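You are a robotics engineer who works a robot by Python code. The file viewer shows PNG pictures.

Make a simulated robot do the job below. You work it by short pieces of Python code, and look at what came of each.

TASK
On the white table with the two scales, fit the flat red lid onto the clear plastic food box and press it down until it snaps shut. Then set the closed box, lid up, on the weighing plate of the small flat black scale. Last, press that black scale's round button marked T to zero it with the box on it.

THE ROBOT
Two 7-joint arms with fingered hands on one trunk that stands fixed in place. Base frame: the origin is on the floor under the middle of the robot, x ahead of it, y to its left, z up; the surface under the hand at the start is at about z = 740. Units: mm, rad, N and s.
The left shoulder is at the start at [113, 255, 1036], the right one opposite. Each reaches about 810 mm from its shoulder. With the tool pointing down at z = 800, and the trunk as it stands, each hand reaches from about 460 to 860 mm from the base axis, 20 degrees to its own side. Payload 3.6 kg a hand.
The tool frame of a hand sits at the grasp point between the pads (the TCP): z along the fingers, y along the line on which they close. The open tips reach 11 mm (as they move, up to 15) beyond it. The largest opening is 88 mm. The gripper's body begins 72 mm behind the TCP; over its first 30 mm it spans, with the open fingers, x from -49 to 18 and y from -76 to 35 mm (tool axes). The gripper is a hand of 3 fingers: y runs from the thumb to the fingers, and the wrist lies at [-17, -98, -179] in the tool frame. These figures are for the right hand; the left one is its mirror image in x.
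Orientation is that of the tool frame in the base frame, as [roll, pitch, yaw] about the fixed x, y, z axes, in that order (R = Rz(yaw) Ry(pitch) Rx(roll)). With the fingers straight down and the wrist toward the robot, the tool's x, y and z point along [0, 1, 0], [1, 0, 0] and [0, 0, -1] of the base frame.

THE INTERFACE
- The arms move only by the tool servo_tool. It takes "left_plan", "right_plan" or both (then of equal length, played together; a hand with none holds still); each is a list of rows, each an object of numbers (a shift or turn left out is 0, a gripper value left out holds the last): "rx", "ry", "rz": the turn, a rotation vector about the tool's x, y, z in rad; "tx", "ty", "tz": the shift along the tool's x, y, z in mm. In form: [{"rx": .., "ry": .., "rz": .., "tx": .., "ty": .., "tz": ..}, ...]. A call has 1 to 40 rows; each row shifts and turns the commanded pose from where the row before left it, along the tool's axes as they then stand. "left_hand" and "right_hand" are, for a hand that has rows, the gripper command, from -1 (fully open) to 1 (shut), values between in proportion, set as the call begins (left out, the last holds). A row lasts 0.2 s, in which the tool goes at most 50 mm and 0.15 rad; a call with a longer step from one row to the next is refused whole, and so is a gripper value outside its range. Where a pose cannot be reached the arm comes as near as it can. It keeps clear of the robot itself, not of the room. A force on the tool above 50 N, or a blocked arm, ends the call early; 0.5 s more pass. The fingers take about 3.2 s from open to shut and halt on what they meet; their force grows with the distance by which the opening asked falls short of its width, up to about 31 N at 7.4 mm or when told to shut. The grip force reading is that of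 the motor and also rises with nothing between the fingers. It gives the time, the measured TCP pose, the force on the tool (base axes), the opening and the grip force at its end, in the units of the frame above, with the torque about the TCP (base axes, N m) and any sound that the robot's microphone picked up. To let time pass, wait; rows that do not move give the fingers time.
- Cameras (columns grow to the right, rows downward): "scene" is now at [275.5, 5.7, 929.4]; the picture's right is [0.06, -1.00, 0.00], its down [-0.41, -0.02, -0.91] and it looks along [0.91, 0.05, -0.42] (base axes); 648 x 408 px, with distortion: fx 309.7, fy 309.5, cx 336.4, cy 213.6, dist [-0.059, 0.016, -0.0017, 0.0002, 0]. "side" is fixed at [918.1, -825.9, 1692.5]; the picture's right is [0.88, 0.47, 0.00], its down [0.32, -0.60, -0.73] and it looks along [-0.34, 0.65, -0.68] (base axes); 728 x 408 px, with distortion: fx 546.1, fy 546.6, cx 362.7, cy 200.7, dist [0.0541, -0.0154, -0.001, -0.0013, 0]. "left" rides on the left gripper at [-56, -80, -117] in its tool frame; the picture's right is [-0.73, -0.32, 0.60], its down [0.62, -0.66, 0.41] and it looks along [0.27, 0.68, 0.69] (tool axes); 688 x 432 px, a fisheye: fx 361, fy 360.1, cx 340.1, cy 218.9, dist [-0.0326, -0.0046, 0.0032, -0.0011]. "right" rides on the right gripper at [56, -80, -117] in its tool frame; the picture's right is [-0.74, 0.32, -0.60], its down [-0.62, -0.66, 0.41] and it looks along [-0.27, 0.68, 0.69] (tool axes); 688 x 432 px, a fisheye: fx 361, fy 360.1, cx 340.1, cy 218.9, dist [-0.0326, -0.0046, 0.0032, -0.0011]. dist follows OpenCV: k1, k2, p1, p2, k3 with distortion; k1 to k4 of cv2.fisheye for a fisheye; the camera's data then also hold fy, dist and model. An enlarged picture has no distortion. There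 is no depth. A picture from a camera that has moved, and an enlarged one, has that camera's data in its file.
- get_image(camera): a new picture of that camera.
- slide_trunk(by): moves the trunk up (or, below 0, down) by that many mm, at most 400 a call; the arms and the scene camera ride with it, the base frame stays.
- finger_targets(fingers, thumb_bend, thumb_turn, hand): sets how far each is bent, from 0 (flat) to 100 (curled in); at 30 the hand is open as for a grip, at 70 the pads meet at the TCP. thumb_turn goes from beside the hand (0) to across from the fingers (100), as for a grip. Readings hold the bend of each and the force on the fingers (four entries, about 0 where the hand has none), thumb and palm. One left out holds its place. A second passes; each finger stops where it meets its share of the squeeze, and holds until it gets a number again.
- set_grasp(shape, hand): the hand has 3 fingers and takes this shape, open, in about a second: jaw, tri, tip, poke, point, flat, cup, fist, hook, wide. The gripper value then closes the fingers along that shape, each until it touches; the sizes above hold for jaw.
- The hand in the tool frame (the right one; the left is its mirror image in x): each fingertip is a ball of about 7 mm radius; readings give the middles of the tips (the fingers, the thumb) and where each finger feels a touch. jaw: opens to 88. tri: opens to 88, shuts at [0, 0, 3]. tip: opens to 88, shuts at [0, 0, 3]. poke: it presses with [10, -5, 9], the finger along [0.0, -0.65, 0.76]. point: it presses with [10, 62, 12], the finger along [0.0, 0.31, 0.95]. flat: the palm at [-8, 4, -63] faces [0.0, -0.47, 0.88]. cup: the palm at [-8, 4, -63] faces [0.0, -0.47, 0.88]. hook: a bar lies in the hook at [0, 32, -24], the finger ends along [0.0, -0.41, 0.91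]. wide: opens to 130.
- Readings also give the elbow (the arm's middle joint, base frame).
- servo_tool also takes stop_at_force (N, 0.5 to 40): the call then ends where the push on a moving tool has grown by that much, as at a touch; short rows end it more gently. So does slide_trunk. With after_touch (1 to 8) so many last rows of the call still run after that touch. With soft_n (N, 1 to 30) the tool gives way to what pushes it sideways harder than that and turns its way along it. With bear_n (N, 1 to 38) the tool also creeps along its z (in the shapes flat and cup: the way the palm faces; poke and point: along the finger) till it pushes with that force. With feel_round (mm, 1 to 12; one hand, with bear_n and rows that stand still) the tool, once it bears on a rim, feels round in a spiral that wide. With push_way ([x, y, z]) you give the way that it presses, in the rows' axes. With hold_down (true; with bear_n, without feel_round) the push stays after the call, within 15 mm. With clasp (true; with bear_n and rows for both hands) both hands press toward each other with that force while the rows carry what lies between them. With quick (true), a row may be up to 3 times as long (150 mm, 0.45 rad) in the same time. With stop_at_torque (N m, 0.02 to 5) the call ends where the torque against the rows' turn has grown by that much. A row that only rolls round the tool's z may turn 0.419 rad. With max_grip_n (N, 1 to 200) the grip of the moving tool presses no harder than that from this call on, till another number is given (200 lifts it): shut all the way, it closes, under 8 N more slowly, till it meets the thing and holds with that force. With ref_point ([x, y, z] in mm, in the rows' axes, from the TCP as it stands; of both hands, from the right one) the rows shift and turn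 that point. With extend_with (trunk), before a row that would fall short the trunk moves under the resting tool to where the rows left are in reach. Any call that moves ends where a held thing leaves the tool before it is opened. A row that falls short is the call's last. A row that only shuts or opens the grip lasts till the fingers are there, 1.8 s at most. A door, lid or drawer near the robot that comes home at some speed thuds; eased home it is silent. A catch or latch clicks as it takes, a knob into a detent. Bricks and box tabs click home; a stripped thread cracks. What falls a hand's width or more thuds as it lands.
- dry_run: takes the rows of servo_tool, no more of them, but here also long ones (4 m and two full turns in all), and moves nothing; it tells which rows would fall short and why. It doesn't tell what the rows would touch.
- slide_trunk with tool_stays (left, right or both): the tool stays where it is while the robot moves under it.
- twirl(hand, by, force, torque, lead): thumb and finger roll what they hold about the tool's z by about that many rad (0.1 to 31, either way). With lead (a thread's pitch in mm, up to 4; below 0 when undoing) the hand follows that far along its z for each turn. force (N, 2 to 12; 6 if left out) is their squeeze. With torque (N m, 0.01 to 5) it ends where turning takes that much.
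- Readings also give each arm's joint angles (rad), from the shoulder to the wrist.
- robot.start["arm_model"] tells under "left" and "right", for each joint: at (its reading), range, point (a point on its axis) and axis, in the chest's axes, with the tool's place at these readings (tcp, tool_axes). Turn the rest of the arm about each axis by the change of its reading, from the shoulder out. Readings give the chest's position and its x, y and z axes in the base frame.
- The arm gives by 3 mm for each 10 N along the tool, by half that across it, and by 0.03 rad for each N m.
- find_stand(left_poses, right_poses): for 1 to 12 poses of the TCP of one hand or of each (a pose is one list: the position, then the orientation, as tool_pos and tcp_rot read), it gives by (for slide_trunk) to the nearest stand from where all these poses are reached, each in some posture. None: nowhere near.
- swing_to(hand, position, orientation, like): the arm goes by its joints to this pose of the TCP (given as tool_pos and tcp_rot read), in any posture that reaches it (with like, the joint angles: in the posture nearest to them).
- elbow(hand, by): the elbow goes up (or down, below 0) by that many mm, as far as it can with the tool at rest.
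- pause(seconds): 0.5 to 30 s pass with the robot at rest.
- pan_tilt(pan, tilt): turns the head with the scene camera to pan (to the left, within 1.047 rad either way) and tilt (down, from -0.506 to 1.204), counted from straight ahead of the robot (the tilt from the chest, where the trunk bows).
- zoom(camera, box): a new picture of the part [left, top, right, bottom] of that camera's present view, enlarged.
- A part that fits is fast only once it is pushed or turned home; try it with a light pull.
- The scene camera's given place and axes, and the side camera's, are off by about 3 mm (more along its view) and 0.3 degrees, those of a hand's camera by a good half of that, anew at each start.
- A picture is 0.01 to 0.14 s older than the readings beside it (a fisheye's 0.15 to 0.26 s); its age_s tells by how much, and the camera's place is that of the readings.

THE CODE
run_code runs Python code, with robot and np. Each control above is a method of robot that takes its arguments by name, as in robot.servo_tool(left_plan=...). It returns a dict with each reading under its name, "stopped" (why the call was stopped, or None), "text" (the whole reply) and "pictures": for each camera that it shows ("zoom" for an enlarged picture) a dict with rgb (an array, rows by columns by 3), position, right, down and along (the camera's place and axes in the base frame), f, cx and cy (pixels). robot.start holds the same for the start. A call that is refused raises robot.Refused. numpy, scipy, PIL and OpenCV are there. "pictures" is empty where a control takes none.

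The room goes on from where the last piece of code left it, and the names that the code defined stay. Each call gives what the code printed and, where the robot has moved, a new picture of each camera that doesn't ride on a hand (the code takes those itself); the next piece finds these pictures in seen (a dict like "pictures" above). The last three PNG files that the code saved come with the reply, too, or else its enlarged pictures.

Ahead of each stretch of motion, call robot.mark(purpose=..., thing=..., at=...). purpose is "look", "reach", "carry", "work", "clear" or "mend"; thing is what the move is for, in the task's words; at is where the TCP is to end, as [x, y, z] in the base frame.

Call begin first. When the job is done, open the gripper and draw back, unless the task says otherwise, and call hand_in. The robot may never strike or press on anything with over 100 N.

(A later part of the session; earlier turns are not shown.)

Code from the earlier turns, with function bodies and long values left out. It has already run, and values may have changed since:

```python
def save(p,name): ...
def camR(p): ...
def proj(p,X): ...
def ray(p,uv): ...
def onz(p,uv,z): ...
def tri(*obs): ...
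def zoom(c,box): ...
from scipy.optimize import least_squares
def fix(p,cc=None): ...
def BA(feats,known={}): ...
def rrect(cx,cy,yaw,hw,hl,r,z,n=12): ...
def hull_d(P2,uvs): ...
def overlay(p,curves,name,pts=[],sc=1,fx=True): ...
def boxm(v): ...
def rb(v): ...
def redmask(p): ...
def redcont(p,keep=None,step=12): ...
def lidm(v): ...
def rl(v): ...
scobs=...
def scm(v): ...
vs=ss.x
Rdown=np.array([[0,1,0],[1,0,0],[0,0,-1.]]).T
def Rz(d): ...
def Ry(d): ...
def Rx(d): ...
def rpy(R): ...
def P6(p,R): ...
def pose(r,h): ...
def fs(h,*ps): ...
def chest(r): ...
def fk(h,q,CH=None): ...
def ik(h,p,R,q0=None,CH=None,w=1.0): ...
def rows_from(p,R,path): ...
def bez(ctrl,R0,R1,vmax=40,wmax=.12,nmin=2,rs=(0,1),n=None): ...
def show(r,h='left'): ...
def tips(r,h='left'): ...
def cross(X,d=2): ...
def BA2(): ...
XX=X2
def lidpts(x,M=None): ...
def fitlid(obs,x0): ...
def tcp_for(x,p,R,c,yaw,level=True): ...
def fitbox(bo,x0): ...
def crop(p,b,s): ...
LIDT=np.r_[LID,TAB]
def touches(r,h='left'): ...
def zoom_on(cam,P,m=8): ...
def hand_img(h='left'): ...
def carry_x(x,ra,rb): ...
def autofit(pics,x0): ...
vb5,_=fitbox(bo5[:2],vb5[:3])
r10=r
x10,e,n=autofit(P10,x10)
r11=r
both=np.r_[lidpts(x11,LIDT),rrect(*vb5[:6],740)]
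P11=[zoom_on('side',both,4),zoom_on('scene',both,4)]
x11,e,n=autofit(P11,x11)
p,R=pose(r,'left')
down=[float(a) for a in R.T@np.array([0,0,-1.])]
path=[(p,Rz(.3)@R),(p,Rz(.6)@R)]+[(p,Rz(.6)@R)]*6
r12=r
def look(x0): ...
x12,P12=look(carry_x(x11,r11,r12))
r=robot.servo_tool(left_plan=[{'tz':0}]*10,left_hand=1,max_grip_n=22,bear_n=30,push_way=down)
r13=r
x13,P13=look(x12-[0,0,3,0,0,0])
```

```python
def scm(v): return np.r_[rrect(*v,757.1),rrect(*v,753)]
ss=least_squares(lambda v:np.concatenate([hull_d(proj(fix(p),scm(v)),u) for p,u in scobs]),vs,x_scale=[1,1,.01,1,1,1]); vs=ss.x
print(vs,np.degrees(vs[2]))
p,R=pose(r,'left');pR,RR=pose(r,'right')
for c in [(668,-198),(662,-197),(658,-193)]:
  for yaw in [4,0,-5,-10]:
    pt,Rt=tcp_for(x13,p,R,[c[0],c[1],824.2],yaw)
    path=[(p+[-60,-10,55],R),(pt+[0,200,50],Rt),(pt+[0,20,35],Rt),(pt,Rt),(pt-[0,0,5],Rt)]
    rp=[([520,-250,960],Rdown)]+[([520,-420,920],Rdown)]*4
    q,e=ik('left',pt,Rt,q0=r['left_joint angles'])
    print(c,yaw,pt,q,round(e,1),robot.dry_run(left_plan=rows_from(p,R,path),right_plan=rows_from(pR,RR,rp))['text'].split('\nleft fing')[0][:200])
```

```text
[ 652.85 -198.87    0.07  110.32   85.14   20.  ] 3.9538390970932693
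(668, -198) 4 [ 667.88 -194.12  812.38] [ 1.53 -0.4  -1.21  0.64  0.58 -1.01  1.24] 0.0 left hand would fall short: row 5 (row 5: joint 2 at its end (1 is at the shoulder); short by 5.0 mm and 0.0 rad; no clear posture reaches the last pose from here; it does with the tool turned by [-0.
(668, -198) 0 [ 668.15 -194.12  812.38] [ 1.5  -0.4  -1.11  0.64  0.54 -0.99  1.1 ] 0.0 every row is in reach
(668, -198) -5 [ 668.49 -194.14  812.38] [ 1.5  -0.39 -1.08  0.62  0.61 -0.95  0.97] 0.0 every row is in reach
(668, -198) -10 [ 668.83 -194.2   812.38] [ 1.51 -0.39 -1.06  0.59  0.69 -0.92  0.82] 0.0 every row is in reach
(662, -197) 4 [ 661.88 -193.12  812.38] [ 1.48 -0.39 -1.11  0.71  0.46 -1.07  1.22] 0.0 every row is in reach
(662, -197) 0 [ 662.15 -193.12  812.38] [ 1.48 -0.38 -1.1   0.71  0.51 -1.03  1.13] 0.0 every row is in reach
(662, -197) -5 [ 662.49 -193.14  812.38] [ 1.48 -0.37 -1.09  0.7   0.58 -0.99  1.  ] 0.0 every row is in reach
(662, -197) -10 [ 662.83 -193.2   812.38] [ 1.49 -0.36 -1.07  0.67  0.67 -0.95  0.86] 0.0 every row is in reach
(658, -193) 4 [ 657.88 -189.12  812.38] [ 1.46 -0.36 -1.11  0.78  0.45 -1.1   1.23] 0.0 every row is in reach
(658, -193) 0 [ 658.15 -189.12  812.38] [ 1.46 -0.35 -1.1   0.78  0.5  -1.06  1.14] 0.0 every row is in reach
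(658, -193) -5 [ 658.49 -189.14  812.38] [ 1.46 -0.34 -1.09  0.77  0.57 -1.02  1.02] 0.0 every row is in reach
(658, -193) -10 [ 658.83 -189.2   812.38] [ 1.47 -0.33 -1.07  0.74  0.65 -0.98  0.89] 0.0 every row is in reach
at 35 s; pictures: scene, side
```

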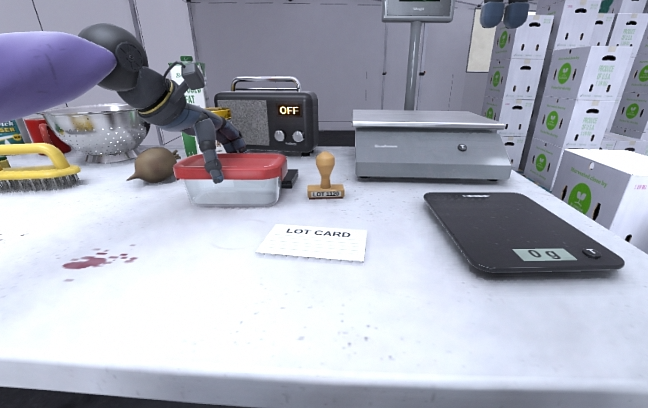

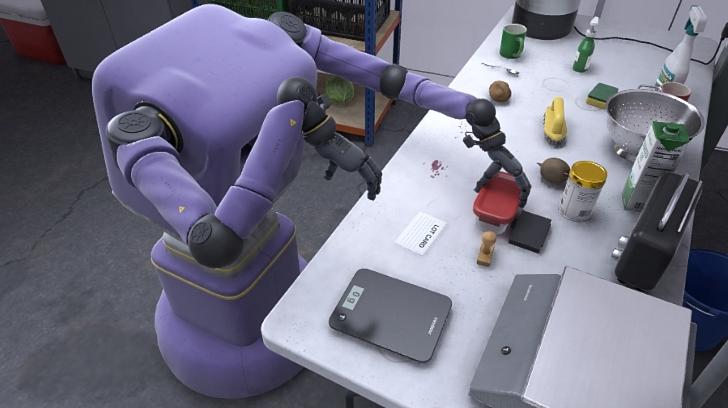

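```python
robot.mark(purpose='carry',thing='closed food box',at=[662.,-193.,812.])
p,R=pose(r,'left')
r=robot.servo_tool(left_plan=rows_from(p,R,[(p+[0,0,4],R),(p+[0,0,9],R)])); print(r['stopped'],r['left_tool_pos'],r['left_wrist_force'],r['left_finger forces'])
p,R=pose(r,'left')
r=robot.servo_tool(left_plan=rows_from(p,R,bez([p,p+[0,0,26],p+[-14,0,40]],R,R,vmax=12)),left_hand=1,max_grip_n=15); show(r); r14=r
x14,P14=look(carry_x(x13,r13,r14));print((tips(r)-x14[:3]))
```

```text
None [751.8, 203.0, 796.0] [-0.4, 0.1, 16.6] [13.9, 15.3, 0.1, 0.0, 34.3, 0.0]
stopped: None
clock: 37.5
left_tool_pos: [735.3, 203.9, 825.1]
left_tcp_rot: [3.097, 0.344, 1.545]
left_wrist_force: [0.6, -0.2, -0.5]
left_wrist_torque: [0.0, 0.02, 0.02]
left_finger_gap: 94.8
left_grasp_force: 15.2
left_shape: wide
left_bend: [27.0, 40.0, 95.0]
left_finger forces: [9.0, 13.0, 0.0, 0.0, 22.2, 0.1]
left_fingertips: [[-10.2, 56.0, 1.4], [9.2, 55.5, 1.4], [-4.2, -53.7, 0.2]]
left_touch: [[-9.7, 51.3, -3.1], [8.6, 49.7, -12.4], [-4.0, -46.9, -10.8]]
left_joint angles: [1.328, 0.536, -0.838, 1.278, 0.942, -1.096, 0.613]
left_elbow: [367.8, 395.9, 920.7]
left joints allow a turn about the tool's z of: [1.047, -1.571]
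chest position: [100.8, 0.2, 1039.1]
chest axes: [[0.9686, -0.0001, -0.2486], [0.0, 1.0, -0.0003], [0.2486, 0.0003, 0.9686]]
lid [736.51 200.59 835.94   0.48  -0.82   2.48] 0.5608183104542296 [48, 88]
[[ 54.54  -7.37  -6.37]
 [ 54.51  10.89 -12.93]
 [-54.95  -0.14 -11.87]]
at 37 s; pictures: scene, side, o0.png, o1.png
```

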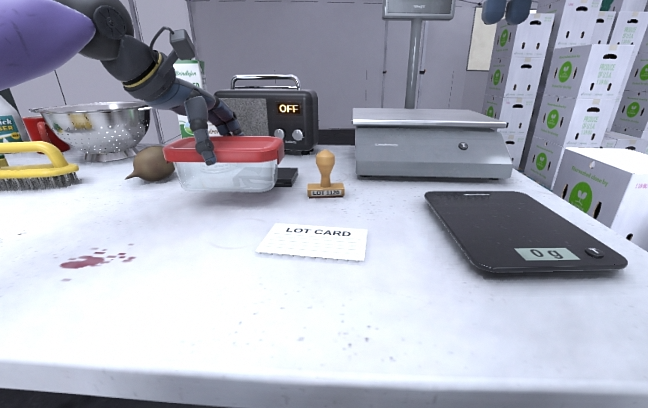

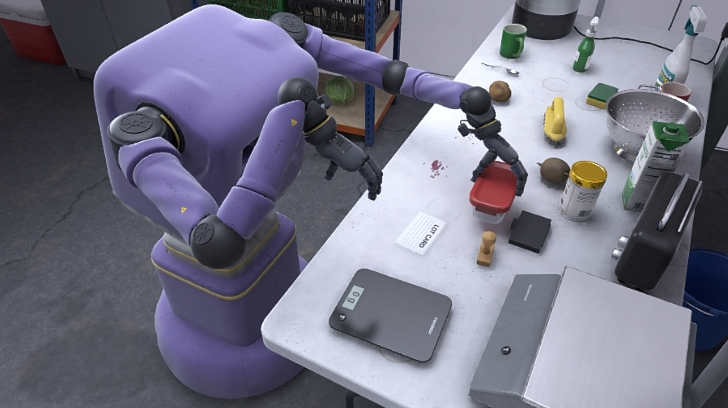

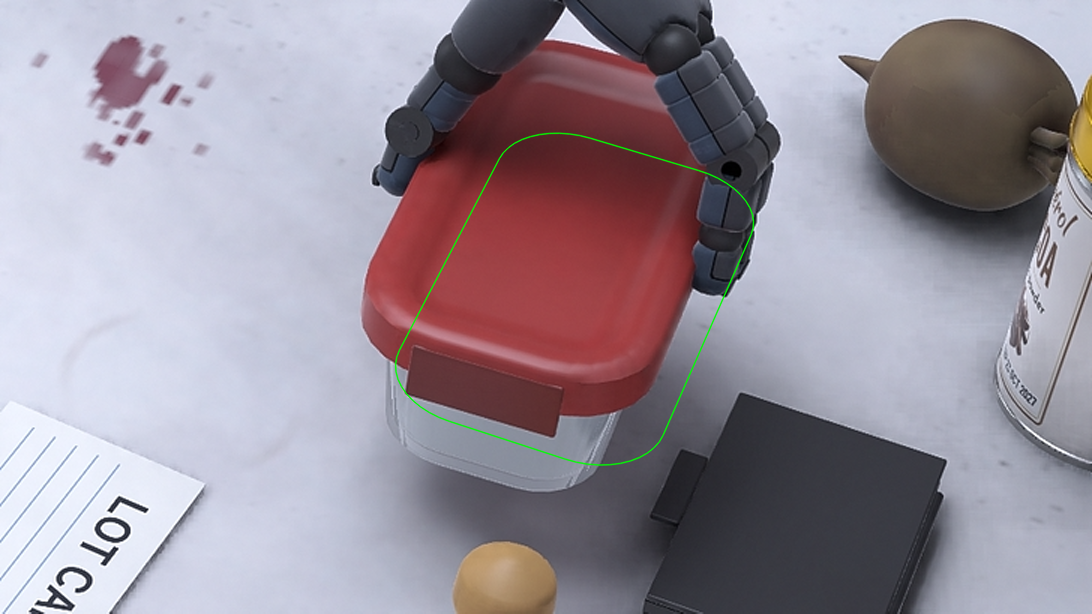

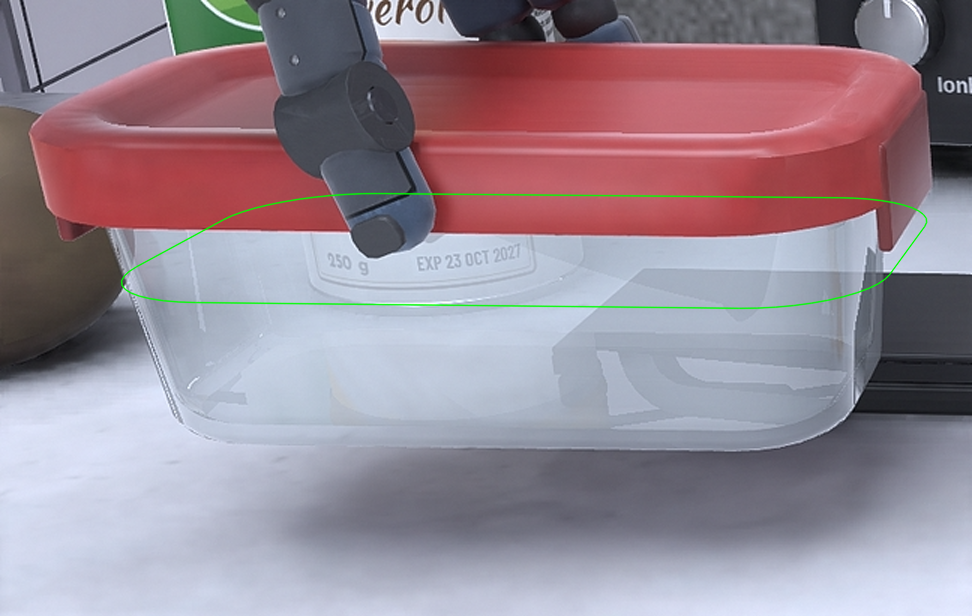

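```python
p,R=pose(r,'left');pR,RR=pose(r,'right')
pt,Rt=tcp_for(x14,p,R,[662,-197,824.2+12],2)
path=bez([p,p+[-75,-10,40],[640,60,885],pt+[-5,15,50],pt],R,Rt,vmax=36)
n=len(path)
rp=bez([pR,[515,-300,975],[510,-385,870]],RR,Rdown,n=n-4);rp+= [rp[-1]]*4
print(np.array([np.r_[a,b] for (a,_),(b,_) in zip(path,rp)]))
d=robot.dry_run(left_plan=rows_from(p,R,path),right_plan=rows_from(pR,RR,rp));print(d['text'])
if d['text'].startswith('every'):
    r=robot.servo_tool(left_plan=rows_from(p,R,path),right_plan=rows_from(pR,RR,rp)); show(r,'both'); r15=r
    x15=carry_x(x14,r14,r15);print(x15)
    both=np.r_[lidpts(x15,LIDT),rrect(*vs,757)]
    P15=[zoom_on('side',both,4),zoom_on('scene',both,4)]
    x15,e,n=autofit(P15,x15);print('lid',x15,e,n)
    for i,q in enumerate(P15): overlay(q,[rrect(x15[0],x15[1],np.radians(x15[5]),34,70,17,757.1)],f'o{i}.png',sc=1.5)
```

```text
[[ 732.18  203.4   826.77  515.   -116.47  981.65]
 [ 723.45  200.98  831.51  514.99 -127.35  981.1 ]
 [ 710.74  194.24  838.59  514.96 -144.15  979.9 ]
 [ 696.72  180.71  846.67  514.89 -165.74  977.65]
 [ 684.03  160.05  854.23  514.75 -190.95  973.91]
 [ 673.84  133.69  860.45  514.52 -218.55  968.24]
 [ 666.15  103.31  865.11  514.18 -247.28  960.29]
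 [ 660.64   70.26  868.25  513.72 -275.77  949.88]
 [ 656.93   35.68  869.94  513.15 -302.72  937.18]
 [ 654.67    0.54  870.24  512.48 -326.92  922.75]
 [ 653.59  -34.26  869.2   511.78 -347.43  907.65]
 [ 653.44  -67.83  866.85  511.1  -363.66  893.27]
 [ 653.99  -99.32  863.22  510.53 -375.39  881.2 ]
 [ 655.04 -127.84  858.3   510.14 -382.54  872.99]
 [ 656.41 -152.49  852.11  510.   -385.    870.  ]
 [ 657.9  -172.22  844.67  510.   -385.    870.  ]
 [ 659.3  -185.83  836.31  510.   -385.    870.  ]
 [ 660.31 -192.4   828.63  510.   -385.    870.  ]
 [ 660.67 -193.78  825.35  510.   -385.    870.  ]]
every row is in reach
left fingertips at the last pose, as now bent (base frame): [[718.0, -205.0, 829.0], [719.0, -186.0, 822.0], [608.0, -197.0, 825.0]]
right fingertips at the last pose, as now bent (base frame): [[559.0, -375.0, 867.0], [559.0, -395.0, 867.0], [457.0, -385.0, 869.0]]
stopped: None
clock: 42.3
left_tool_pos: [662.6, -194.3, 826.0]
left_tcp_rot: [3.11, 0.353, 1.542]
left_wrist_force: [-0.1, 0.7, -2.2]
left_wrist_torque: [0.03, 0.01, -0.01]
left_finger_gap: 94.4
left_grasp_force: 15.3
left_shape: wide
left_bend: [28.0, 40.0, 94.0]
left_finger forces: [9.5, 9.3, 0.0, 0.1, 18.8, 0.0]
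left_fingertips: [[-10.0, 53.4, 1.7], [9.8, 54.2, 2.3], [-6.2, -55.3, -1.2]]
left_touch: [[-9.5, 49.0, -2.4], [9.3, 47.9, -12.8], [-4.9, -48.9, -11.5]]
left_joint angles: [1.663, -0.321, -1.473, 0.77, 0.848, -0.991, 1.339]
left_elbow: [394.7, 127.6, 994.0]
right_tool_pos: [506.1, -385.8, 869.7]
right_tcp_rot: [-3.139, 0.001, 1.571]
right_wrist_force: [-0.2, 0.3, 1.0]
right_wrist_torque: [0.04, 0.0, 0.01]
right_finger_gap: 87.8
right_grasp_force: 0.0
right_shape: jaw
right_bend: [30.0, 30.0, 97.0]
right_finger forces: [0.0, 0.0, 0.0, 0.0, 0.1, 0.0]
right_fingertips: [[9.7, 50.9, 3.0], [-9.6, 51.5, 2.9], [0.0, -51.1, 0.7]]
right_joint angles: [1.484, 1.487, -1.164, 2.194, 1.152, -1.161, 0.777]
right_elbow: [165.6, -561.6, 1027.7]
left joints allow a turn about the tool's z of: [0.698, -0.175]
right joints allow a turn about the tool's z of: [2.269, -3.491]
chest position: [98.3, -2.0, 1038.8]
chest axes: [[0.9688, 0.0004, -0.2477], [0.0, 1.0, 0.0018], [0.2477, -0.0017, 0.9688]]
[ 663.92 -197.52  836.85    0.01   -0.09    2.06]
lid [ 663.02 -200.09  835.21   -0.44    0.7     1.67] 0.4049427931010452 [37, 55]
at 42 s; pictures: scene, side, o0.png, o1.png
```

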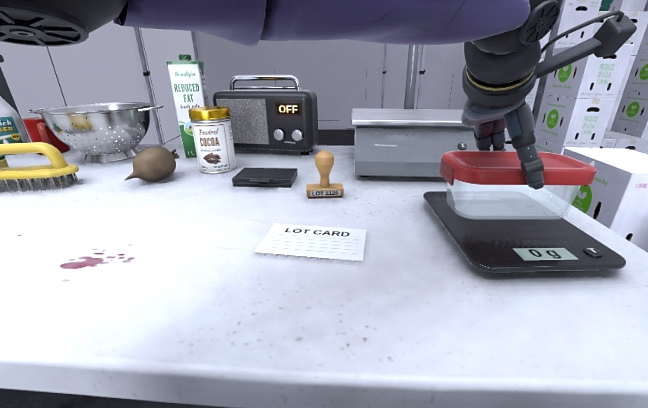

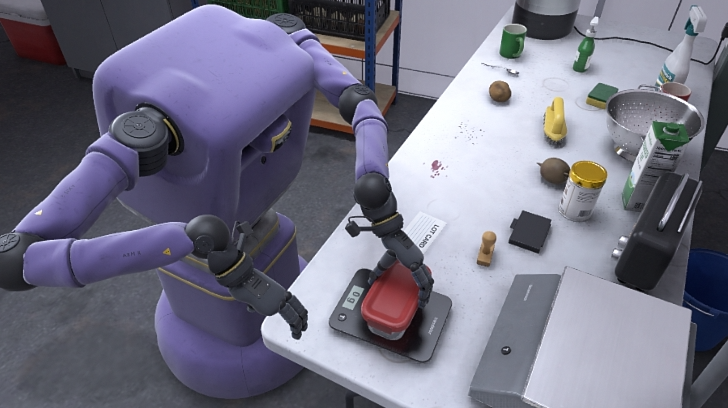

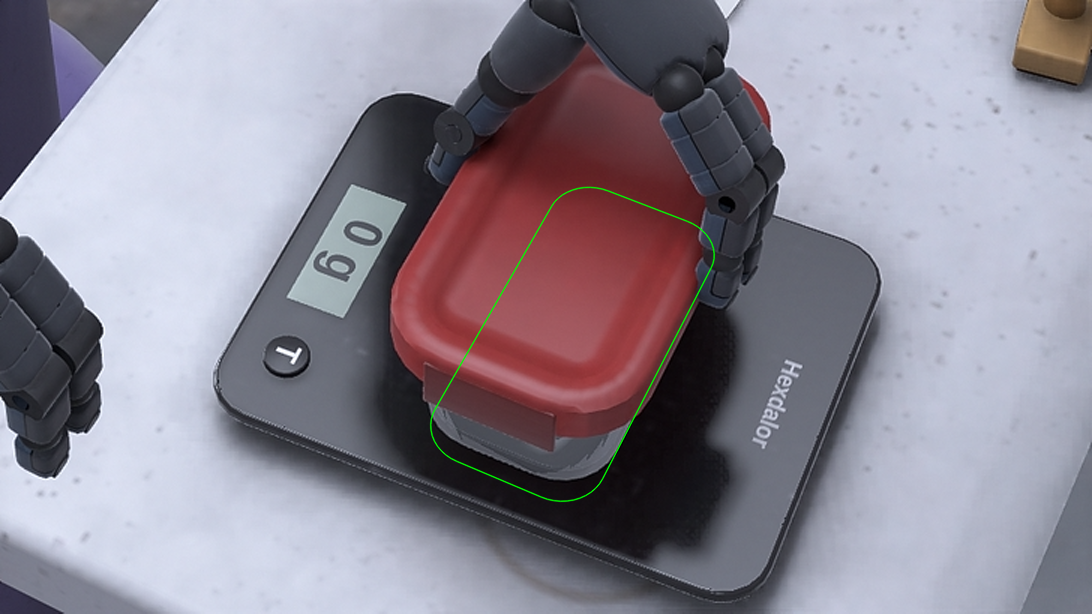

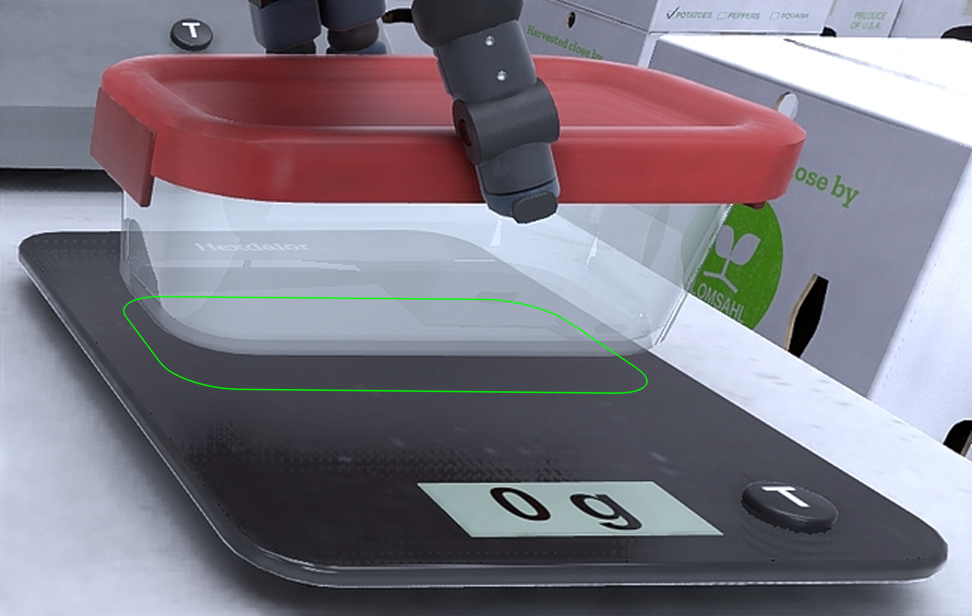

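```python
p,R=pose(r,'left')
path=[(p+[0,min(2,d/3),-d],R) for d in (3,6,8,10,11.5,13,14.5)]
r=robot.servo_tool(left_plan=rows_from(p,R,path),stop_at_force=2.5); show(r); r16=r
P16=[zoom_on('side',both,4),zoom_on('scene',both,4)]
x16,e,n=autofit(P16,carry_x(x15,r15,r16));print('lid',x16,e,n)
```

```text
stopped: stopped in row 7 (left hand): the force on the tool changed by as much as was asked; the commanded pose now lies on the row's line, as far along as the tool got
clock: 44.2
left_tool_pos: [664.1, -191.4, 814.7]
left_tcp_rot: [3.108, 0.353, 1.541]
left_wrist_force: [-1.3, 0.4, 0.5]
left_wrist_torque: [0.0, -0.03, 0.01]
left_finger_gap: 94.4
left_grasp_force: 14.7
left_shape: wide
left_bend: [28.0, 40.0, 94.0]
left_finger forces: [9.6, 9.0, 0.0, 0.0, 19.4, 0.0]
left_fingertips: [[-10.0, 53.4, 1.7], [9.8, 54.2, 2.3], [-6.2, -55.3, -1.2]]
left_touch: [[-10.0, 49.1, -2.5], [8.5, 47.4, -13.3], [-4.7, -49.2, -11.0]]
left_joint angles: [1.642, -0.316, -1.478, 0.771, 0.827, -0.976, 1.344]
left_elbow: [398.1, 128.0, 990.8]
left joints allow a turn about the tool's z of: [0.698, -0.175]
chest position: [98.1, -2.0, 1038.8]
chest axes: [[0.9689, 0.0004, -0.2475], [0.0, 1.0, 0.0017], [0.2475, -0.0017, 0.9689]]
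stopped in row 7 (left hand): the force on the tool changed by as much as was asked; the commanded pose now lies on the row's line, as far along as the tool got
lid [ 663.37 -197.41  824.24   -0.18    0.65    1.65] 0.5287527855264984 [38, 55]
at 44 s; pictures: scene, side, 206_zoom.png, 207_zoom.png
```

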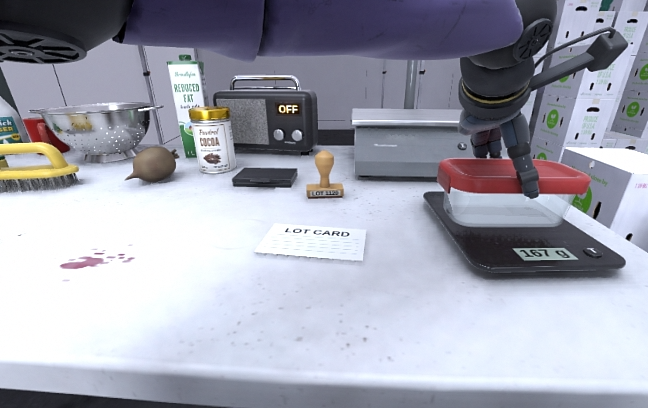

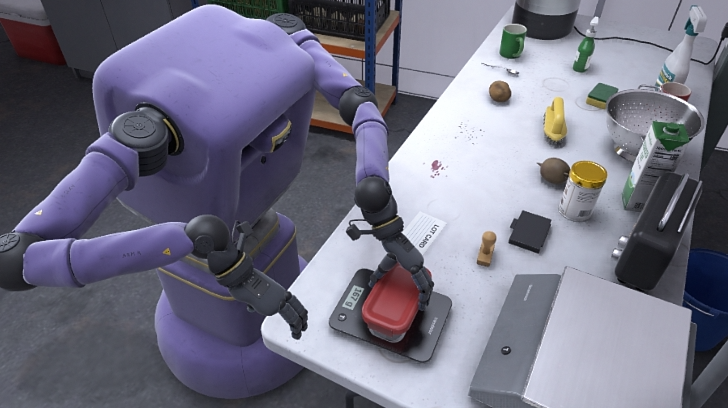

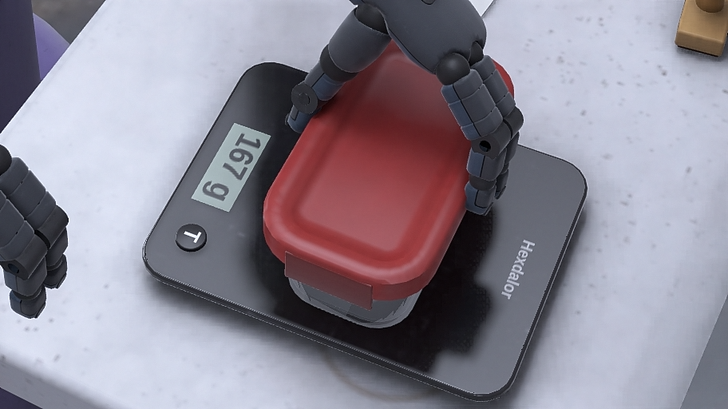

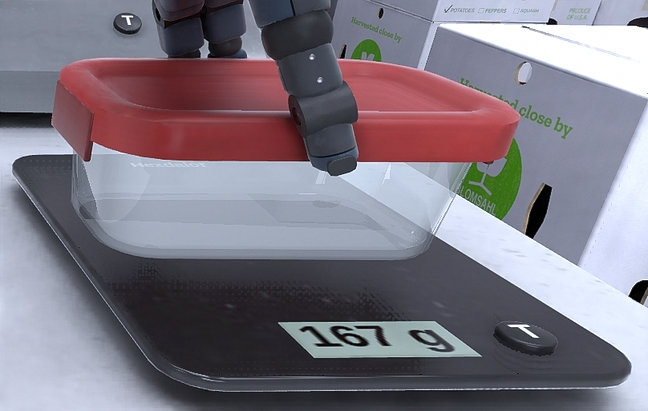

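```python
robot.mark(purpose='clear',thing='closed food box',at=[600.,130.,920.])
r=robot.servo_tool(left_plan=[{'tz':0}],left_hand=-0.82);print(r['stopped'],r['left_finger_gap'],r['left_finger forces'],tips(r)-x16[:3])
p,R=pose(r,'left')
path=bez([p,p+[0,15,90],[640,-80,930],[600,130,920]],R,R,vmax=42)
d=robot.dry_run(left_plan=rows_from(p,R,path));print(d['text'])
assert d['text'].startswith('every') and r['left_finger_gap']>110
r=robot.servo_tool(left_plan=rows_from(p,R,path));print(r['stopped'],r['left_tool_pos'])
robot.mark(purpose='reach',thing='round button marked T',at=[512.,-270.,780.])
r=robot.set_grasp(shape='point',hand='right');show(r,'right');print(tips(r,'right'));r17=r
P17=[zoom_on('side',np.r_[both,tips(r,'right')],12),zoom_on('scene',both,4),hand_img('right')]
x17,e,n=autofit(P17[:2],x16);print('lid',x17,e,n)
for i,q in enumerate(P17): overlay(q,[cross(XX['T'],4)]+[cross(t,7) for t in tips(r,'right')],f'o{i}.png',sc=1.5)
```

```text
None 118.9 [0.0, 0.0, 0.1, 0.1, 0.0, 0.1] [[ 67.21  -2.89   0.91]
 [ 67.63  15.99  -5.67]
 [-66.57  10.19  -4.91]]
every row is in reach
left fingertips at the last pose, as now bent (base frame): [[664.0, 120.0, 931.0], [664.0, 139.0, 924.0], [530.0, 132.0, 926.0]]
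None [595.9, 128.4, 921.8]
stopped: None
clock: 51.1
right_tool_pos: [506.1, -385.5, 870.2]
right_tcp_rot: [-3.139, 0.001, 1.571]
right_wrist_force: [-0.7, -0.3, -1.2]
right_wrist_torque: [-0.02, 0.01, 0.0]
right_finger_gap: 83.0
right_grasp_force: 0.0
right_shape: point
right_bend: [57.0, 93.0, 57.0]
right_finger forces: [0.1, 0.0, 0.1, 0.0, 0.0, 0.0]
right_fingertips: [[9.9, 19.1, 7.2], [-10.6, 19.4, 6.7], [20.1, 24.8, -20.0]]
right_joint angles: [1.482, 1.489, -1.166, 2.19, 1.154, -1.157, 0.773]
right_elbow: [162.8, -564.1, 1030.2]
chest position: [98.7, -0.9, 1039.4]
chest axes: [[0.969, 0.0001, -0.2471], [0.0, 1.0, 0.0005], [0.2471, -0.0005, 0.969]]
[[ 525.18 -375.6   862.94]
 [ 525.48 -396.1   863.46]
 [ 530.95 -365.38  890.12]]
lid [ 663.01 -196.14  824.26    0.25    0.38    2.17] 0.4344195355786511 [71, 115]
at 51 s; pictures: scene, side, o0.png, o1.png, o2.png
```

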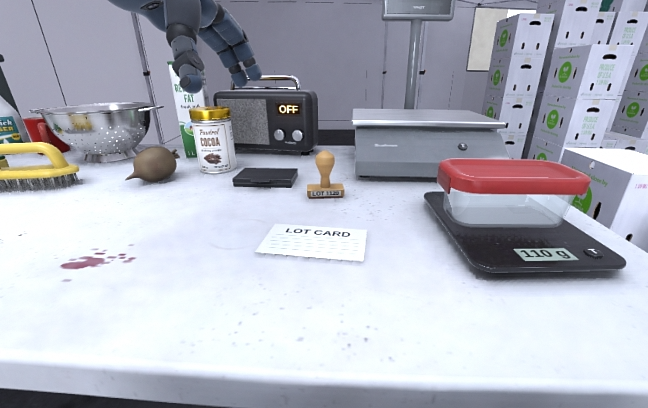

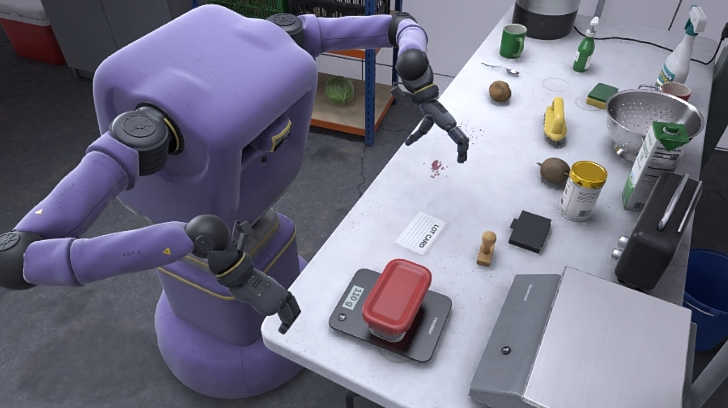

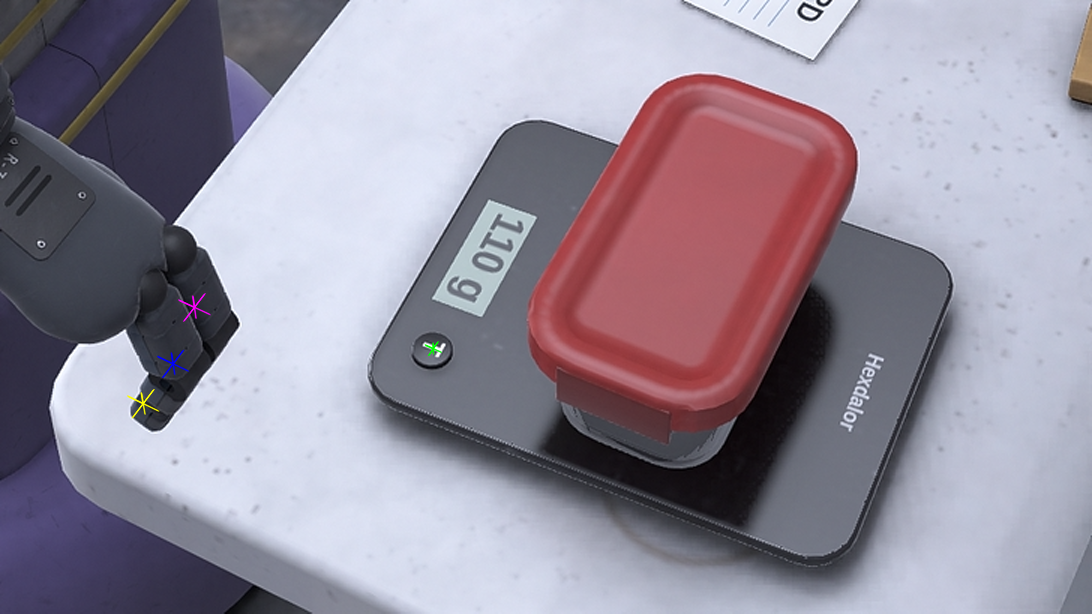

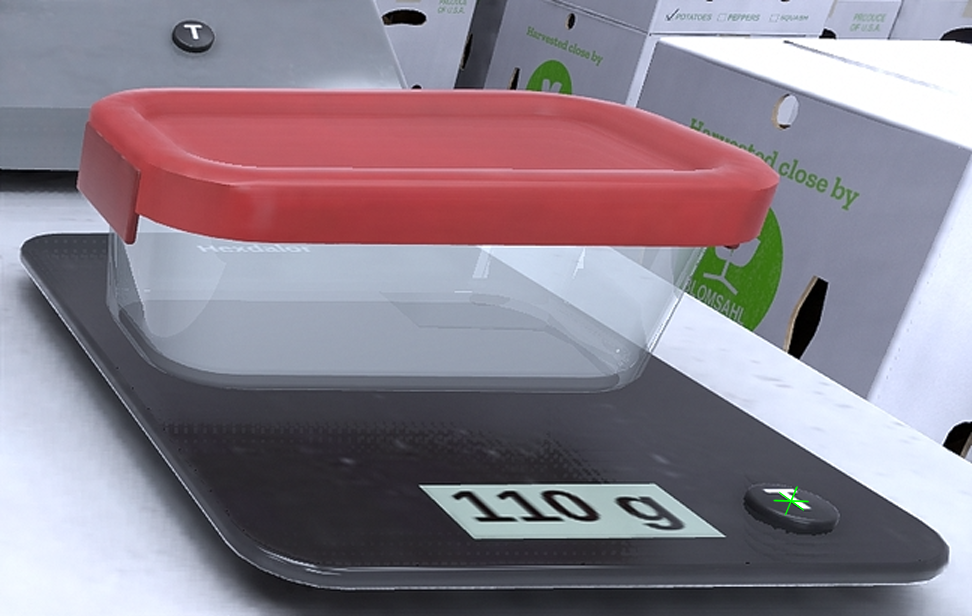

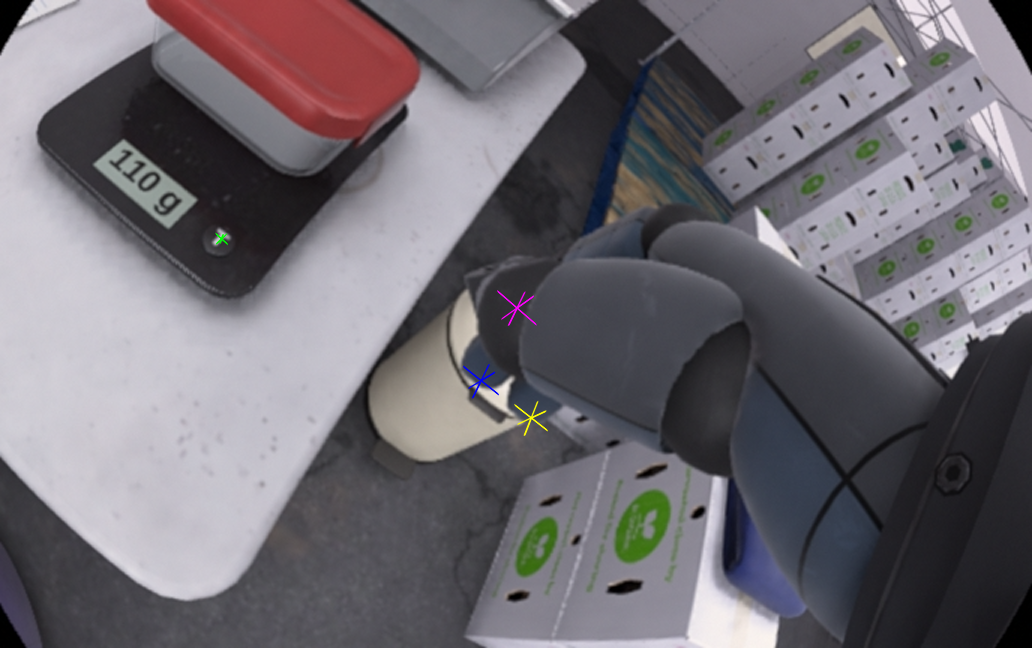

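```python
g=robot.get_image(camera='right');print(g['text'],g.keys());save(g['pictures']['right'],'o0.png')
save(zoom('side',[215,255,325,345]),'o1.png')
print(robot.dry_run(right_plan=[{'tz':0}])['text'])
```

```text
taken dict_keys(['stopped', 'text', 'taken', 'pictures'])
every row is in reach
right fingertips at the last pose, as now bent (base frame): [[526.0, -376.0, 863.0], [526.0, -396.0, 863.0], [532.0, -366.0, 890.0]]
at 51 s; pictures: scene, side, o0.png, o1.png
```

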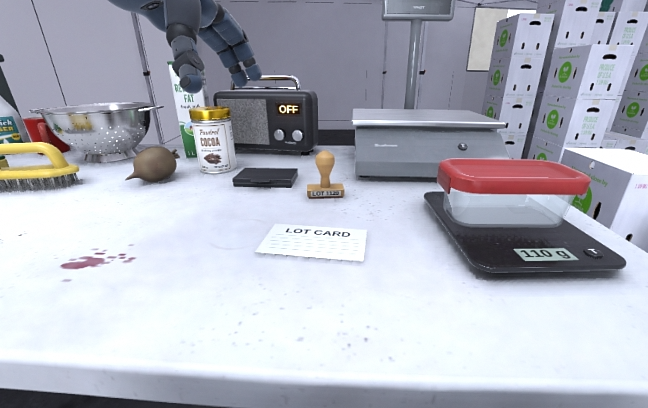

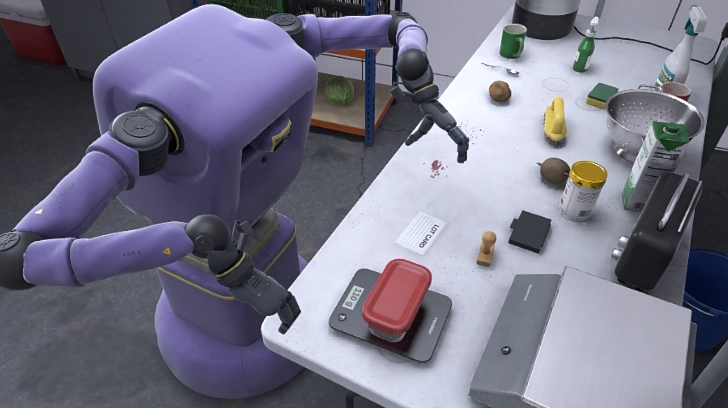

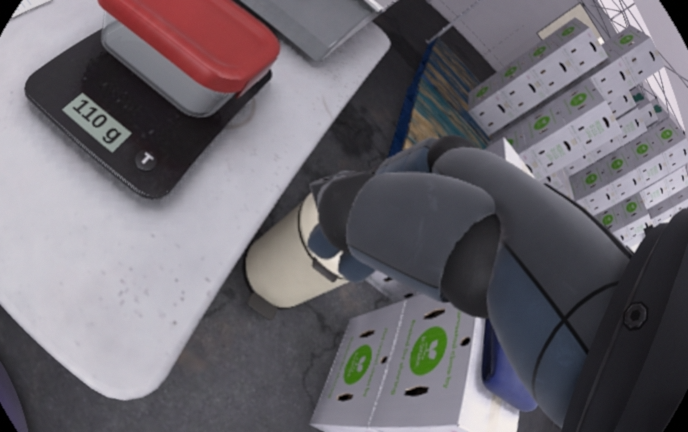

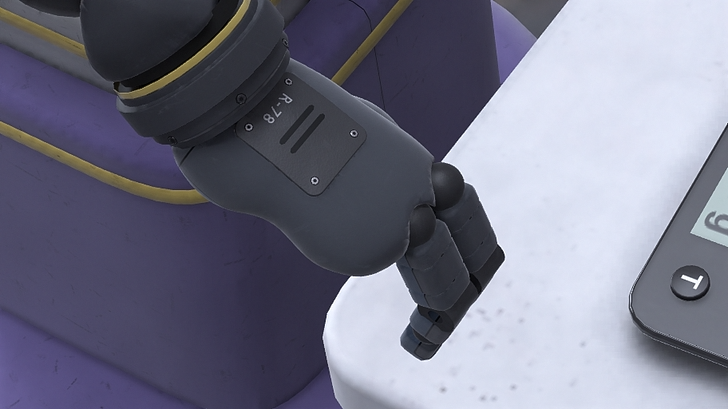

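```python
pR,RR=pose(r,'right');ft=np.array(r['right_fingertips'])
Rp=Ry(-12)@Rx(-20)@Rdown
T=XX['T'].copy()
pt=T+[0,0,7+14]-Rp@ft[0]
print(pt,pt+ft@Rp.T,ik('right',pt,Rp,q0=r['right_joint angles']))
path=bez([pR,[535,-290,870],pt+[-2,0,45],pt],RR,Rp,vmax=32,rs=(0,.85))
d=robot.dry_run(right_plan=rows_from(pR,RR,path+[(pt-[0,0,20],Rp)]));print(d['text'])
assert d['text'].startswith('every')
robot.mark(purpose='reach',thing='round button marked T',at=[float(a) for a in pt])
r=robot.servo_tool(right_plan=rows_from(pR,RR,path));show(r,'right');print(tips(r,'right'));r18=r
reg=np.r_[cross(T+[0,15,20],60)]
P18=[zoom_on('side',reg,6),zoom_on('scene',reg,2),hand_img('right')]
for i,q in enumerate(P18): overlay(q,[cross(XX['T'],4)]+[cross(t,7) for t in tips(r,'right')],f'o{i}.png',sc=1.5)
```

```text
[ 549.92 -266.63  786.03] [[ 570.71 -259.79  780.07]
 [ 569.45 -278.88  787.45]
 [ 571.7  -240.9   802.84]] (array([ 1.36,  0.93, -1.4 ,  2.21,  0.31, -1.6 ,  1.16]), np.float64(0.010717572604899972))
every row is in reach
right fingertips at the last pose, as now bent (base frame): [[572.0, -260.0, 760.0], [570.0, -279.0, 767.0], [573.0, -241.0, 783.0]]
stopped: None
clock: 54.2
right_tool_pos: [549.9, -267.5, 786.5]
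right_tcp_rot: [2.92, 0.339, 1.499]
right_wrist_force: [0.2, 0.7, -0.4]
right_wrist_torque: [-0.02, 0.02, 0.02]
right_finger_gap: 83.0
right_grasp_force: 0.0
right_shape: point
right_bend: [68.0, 99.0, 61.0]
right_finger forces: [0.0, 0.1, 0.0, 0.0, 0.0, 0.0]
right_fingertips: [[10.4, 8.0, 5.3], [-10.1, 7.6, 5.1], [21.0, 18.0, -20.7]]
right_joint angles: [1.367, 0.939, -1.412, 2.232, 0.318, -1.607, 1.171]
right_elbow: [301.5, -491.7, 953.7]
right joints allow a turn about the tool's z of: [0.524, -4.363]
chest position: [99.3, -0.4, 1038.9]
chest axes: [[0.9688, 0.0, -0.2479], [0.0, 1.0, 0.0001], [0.2479, -0.0001, 0.9688]]
[[ 559.47 -259.49  779.82]
 [ 557.65 -278.71  786.74]
 [ 564.87 -240.67  802.29]]
at 54 s; pictures: scene, side, o0.png, o1.png, o2.png
```

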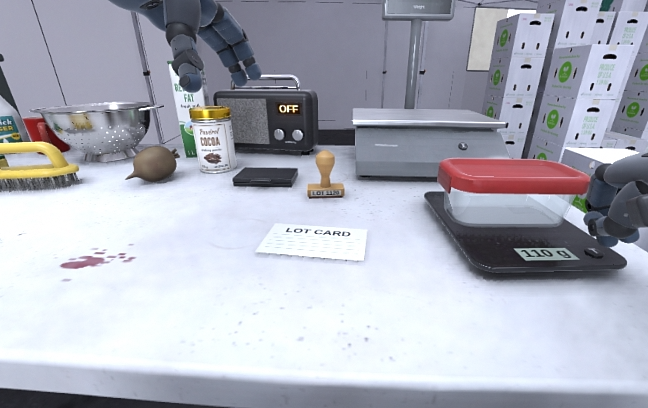

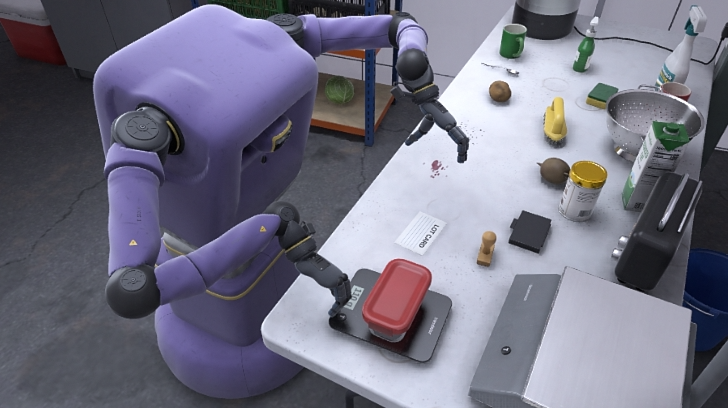

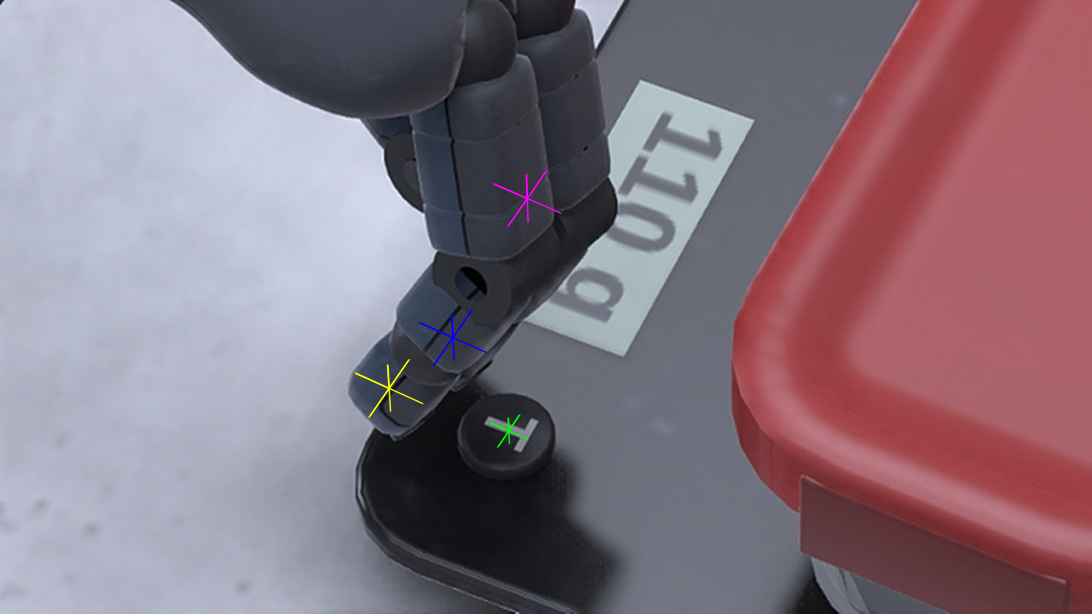

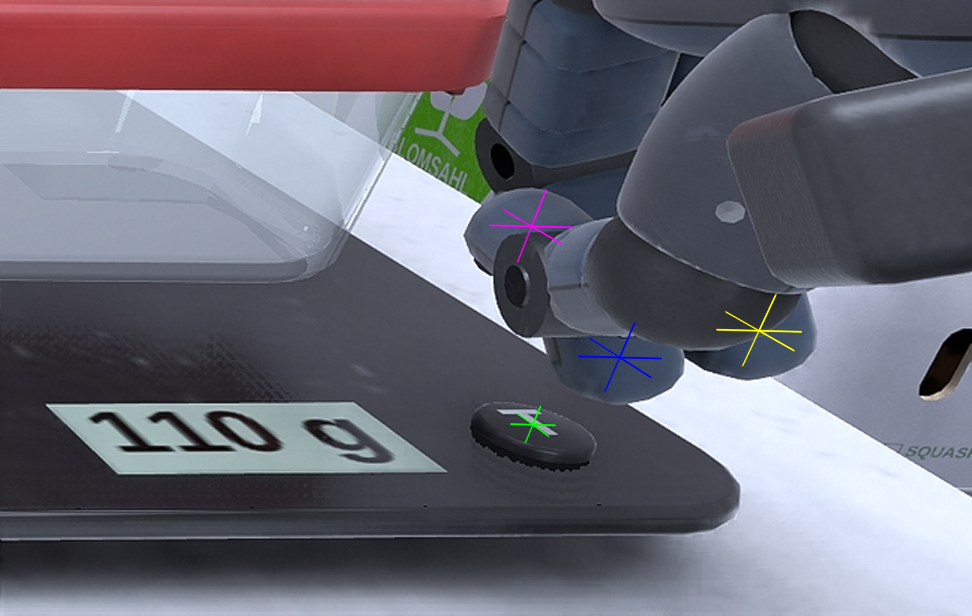

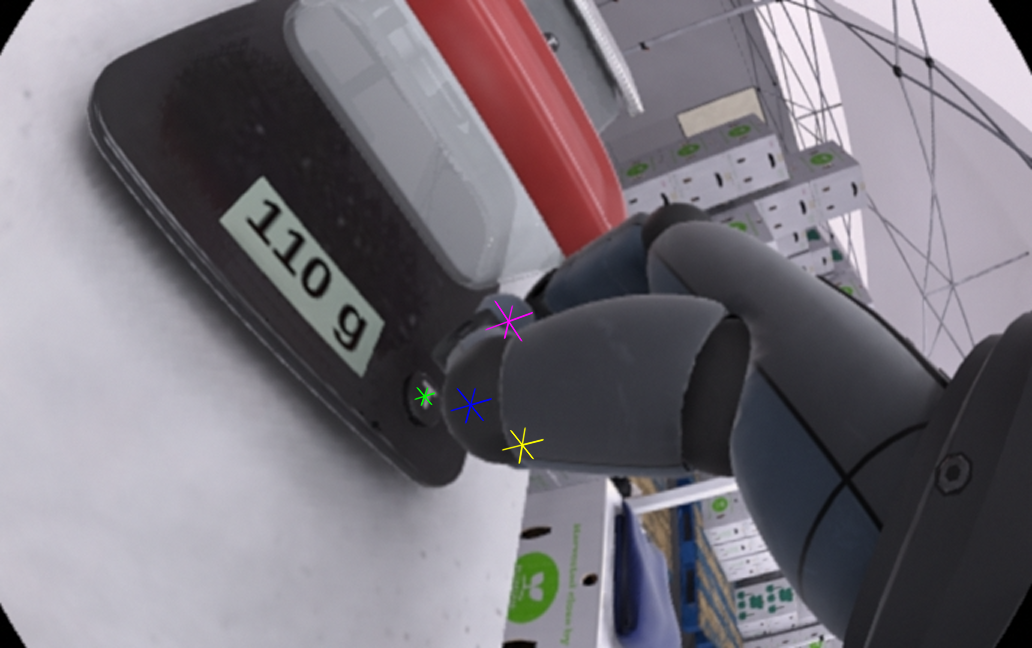

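```python
Tc,e=tri((fix(P18[0]),(506/1.5,433/1.5)),(fix(P18[1]),(534/1.5,432/1.5)));print(Tc,e)
pR,RR=pose(r,'right');t0=tips(r,'right')[0]
pt=pR+(Tc+[0,0,13]-t0)
robot.mark(purpose='work',thing='round button marked T',at=[float(a) for a in pt-[0,0,7]])
r=robot.servo_tool(right_plan=rows_from(pR,RR,bez([pR,pt+[-2,0,5],pt],RR,RR,vmax=8)));t0=tips(r,'right')[0];print(r['stopped'],t0,r['right_bend'])
assert np.linalg.norm((t0-Tc)[:2])<3
pR,RR=pose(r,'right');dxy=np.r_[(Tc-t0)[:2],0]*.7
path=[(pR+dxy-[0,0,d],RR) for d in (2,4,5.5,7,8.5,10,11.5,13)]
path+=[(path[-1][0]+[0,0,d],RR) for d in (0,6,16)]
r=robot.servo_tool(right_plan=rows_from(pR,RR,path),stop_at_force=5,after_touch=3);show(r,'right');print(tips(r,'right'))
P19=[zoom_on('side',both,6),zoom_on('scene',both,4)]
```

```text
[ 570.1  -259.91  757.83] [0.19, 0.19]
None [ 571.17 -258.99  771.32] [68.0, 100.0, 62.0]
stopped: None
clock: 57.8
right_tool_pos: [560.6, -268.6, 789.4]
right_tcp_rot: [2.92, 0.338, 1.5]
right_wrist_force: [0.3, 0.5, 1.1]
right_wrist_torque: [0.02, -0.02, 0.0]
right_finger_gap: 83.0
right_grasp_force: 0.1
right_shape: point
right_bend: [65.0, 93.0, 58.0]
right_finger forces: [0.1, 0.1, 0.0, 0.0, 0.0, 0.0]
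right_fingertips: [[10.1, 10.9, 6.0], [-10.4, 11.2, 6.3], [21.1, 17.7, -19.5]]
right_joint angles: [1.368, 0.927, -1.389, 2.19, 0.33, -1.585, 1.143]
right_elbow: [305.8, -489.1, 949.0]
right joints allow a turn about the tool's z of: [0.524, -4.189]
a touch in row 5; it went on from row 9
chest position: [99.3, -0.4, 1038.9]
chest axes: [[0.9688, 0.0, -0.2479], [0.0, 1.0, 0.0001], [0.2479, -0.0001, 0.9688]]
heard: click
[[ 573.12 -261.08  782.79]
 [ 572.1  -280.48  789.37]
 [ 575.49 -242.08  804.02]]
at 58 s; pictures: scene, side, 229_zoom.png, 230_zoom.png
```

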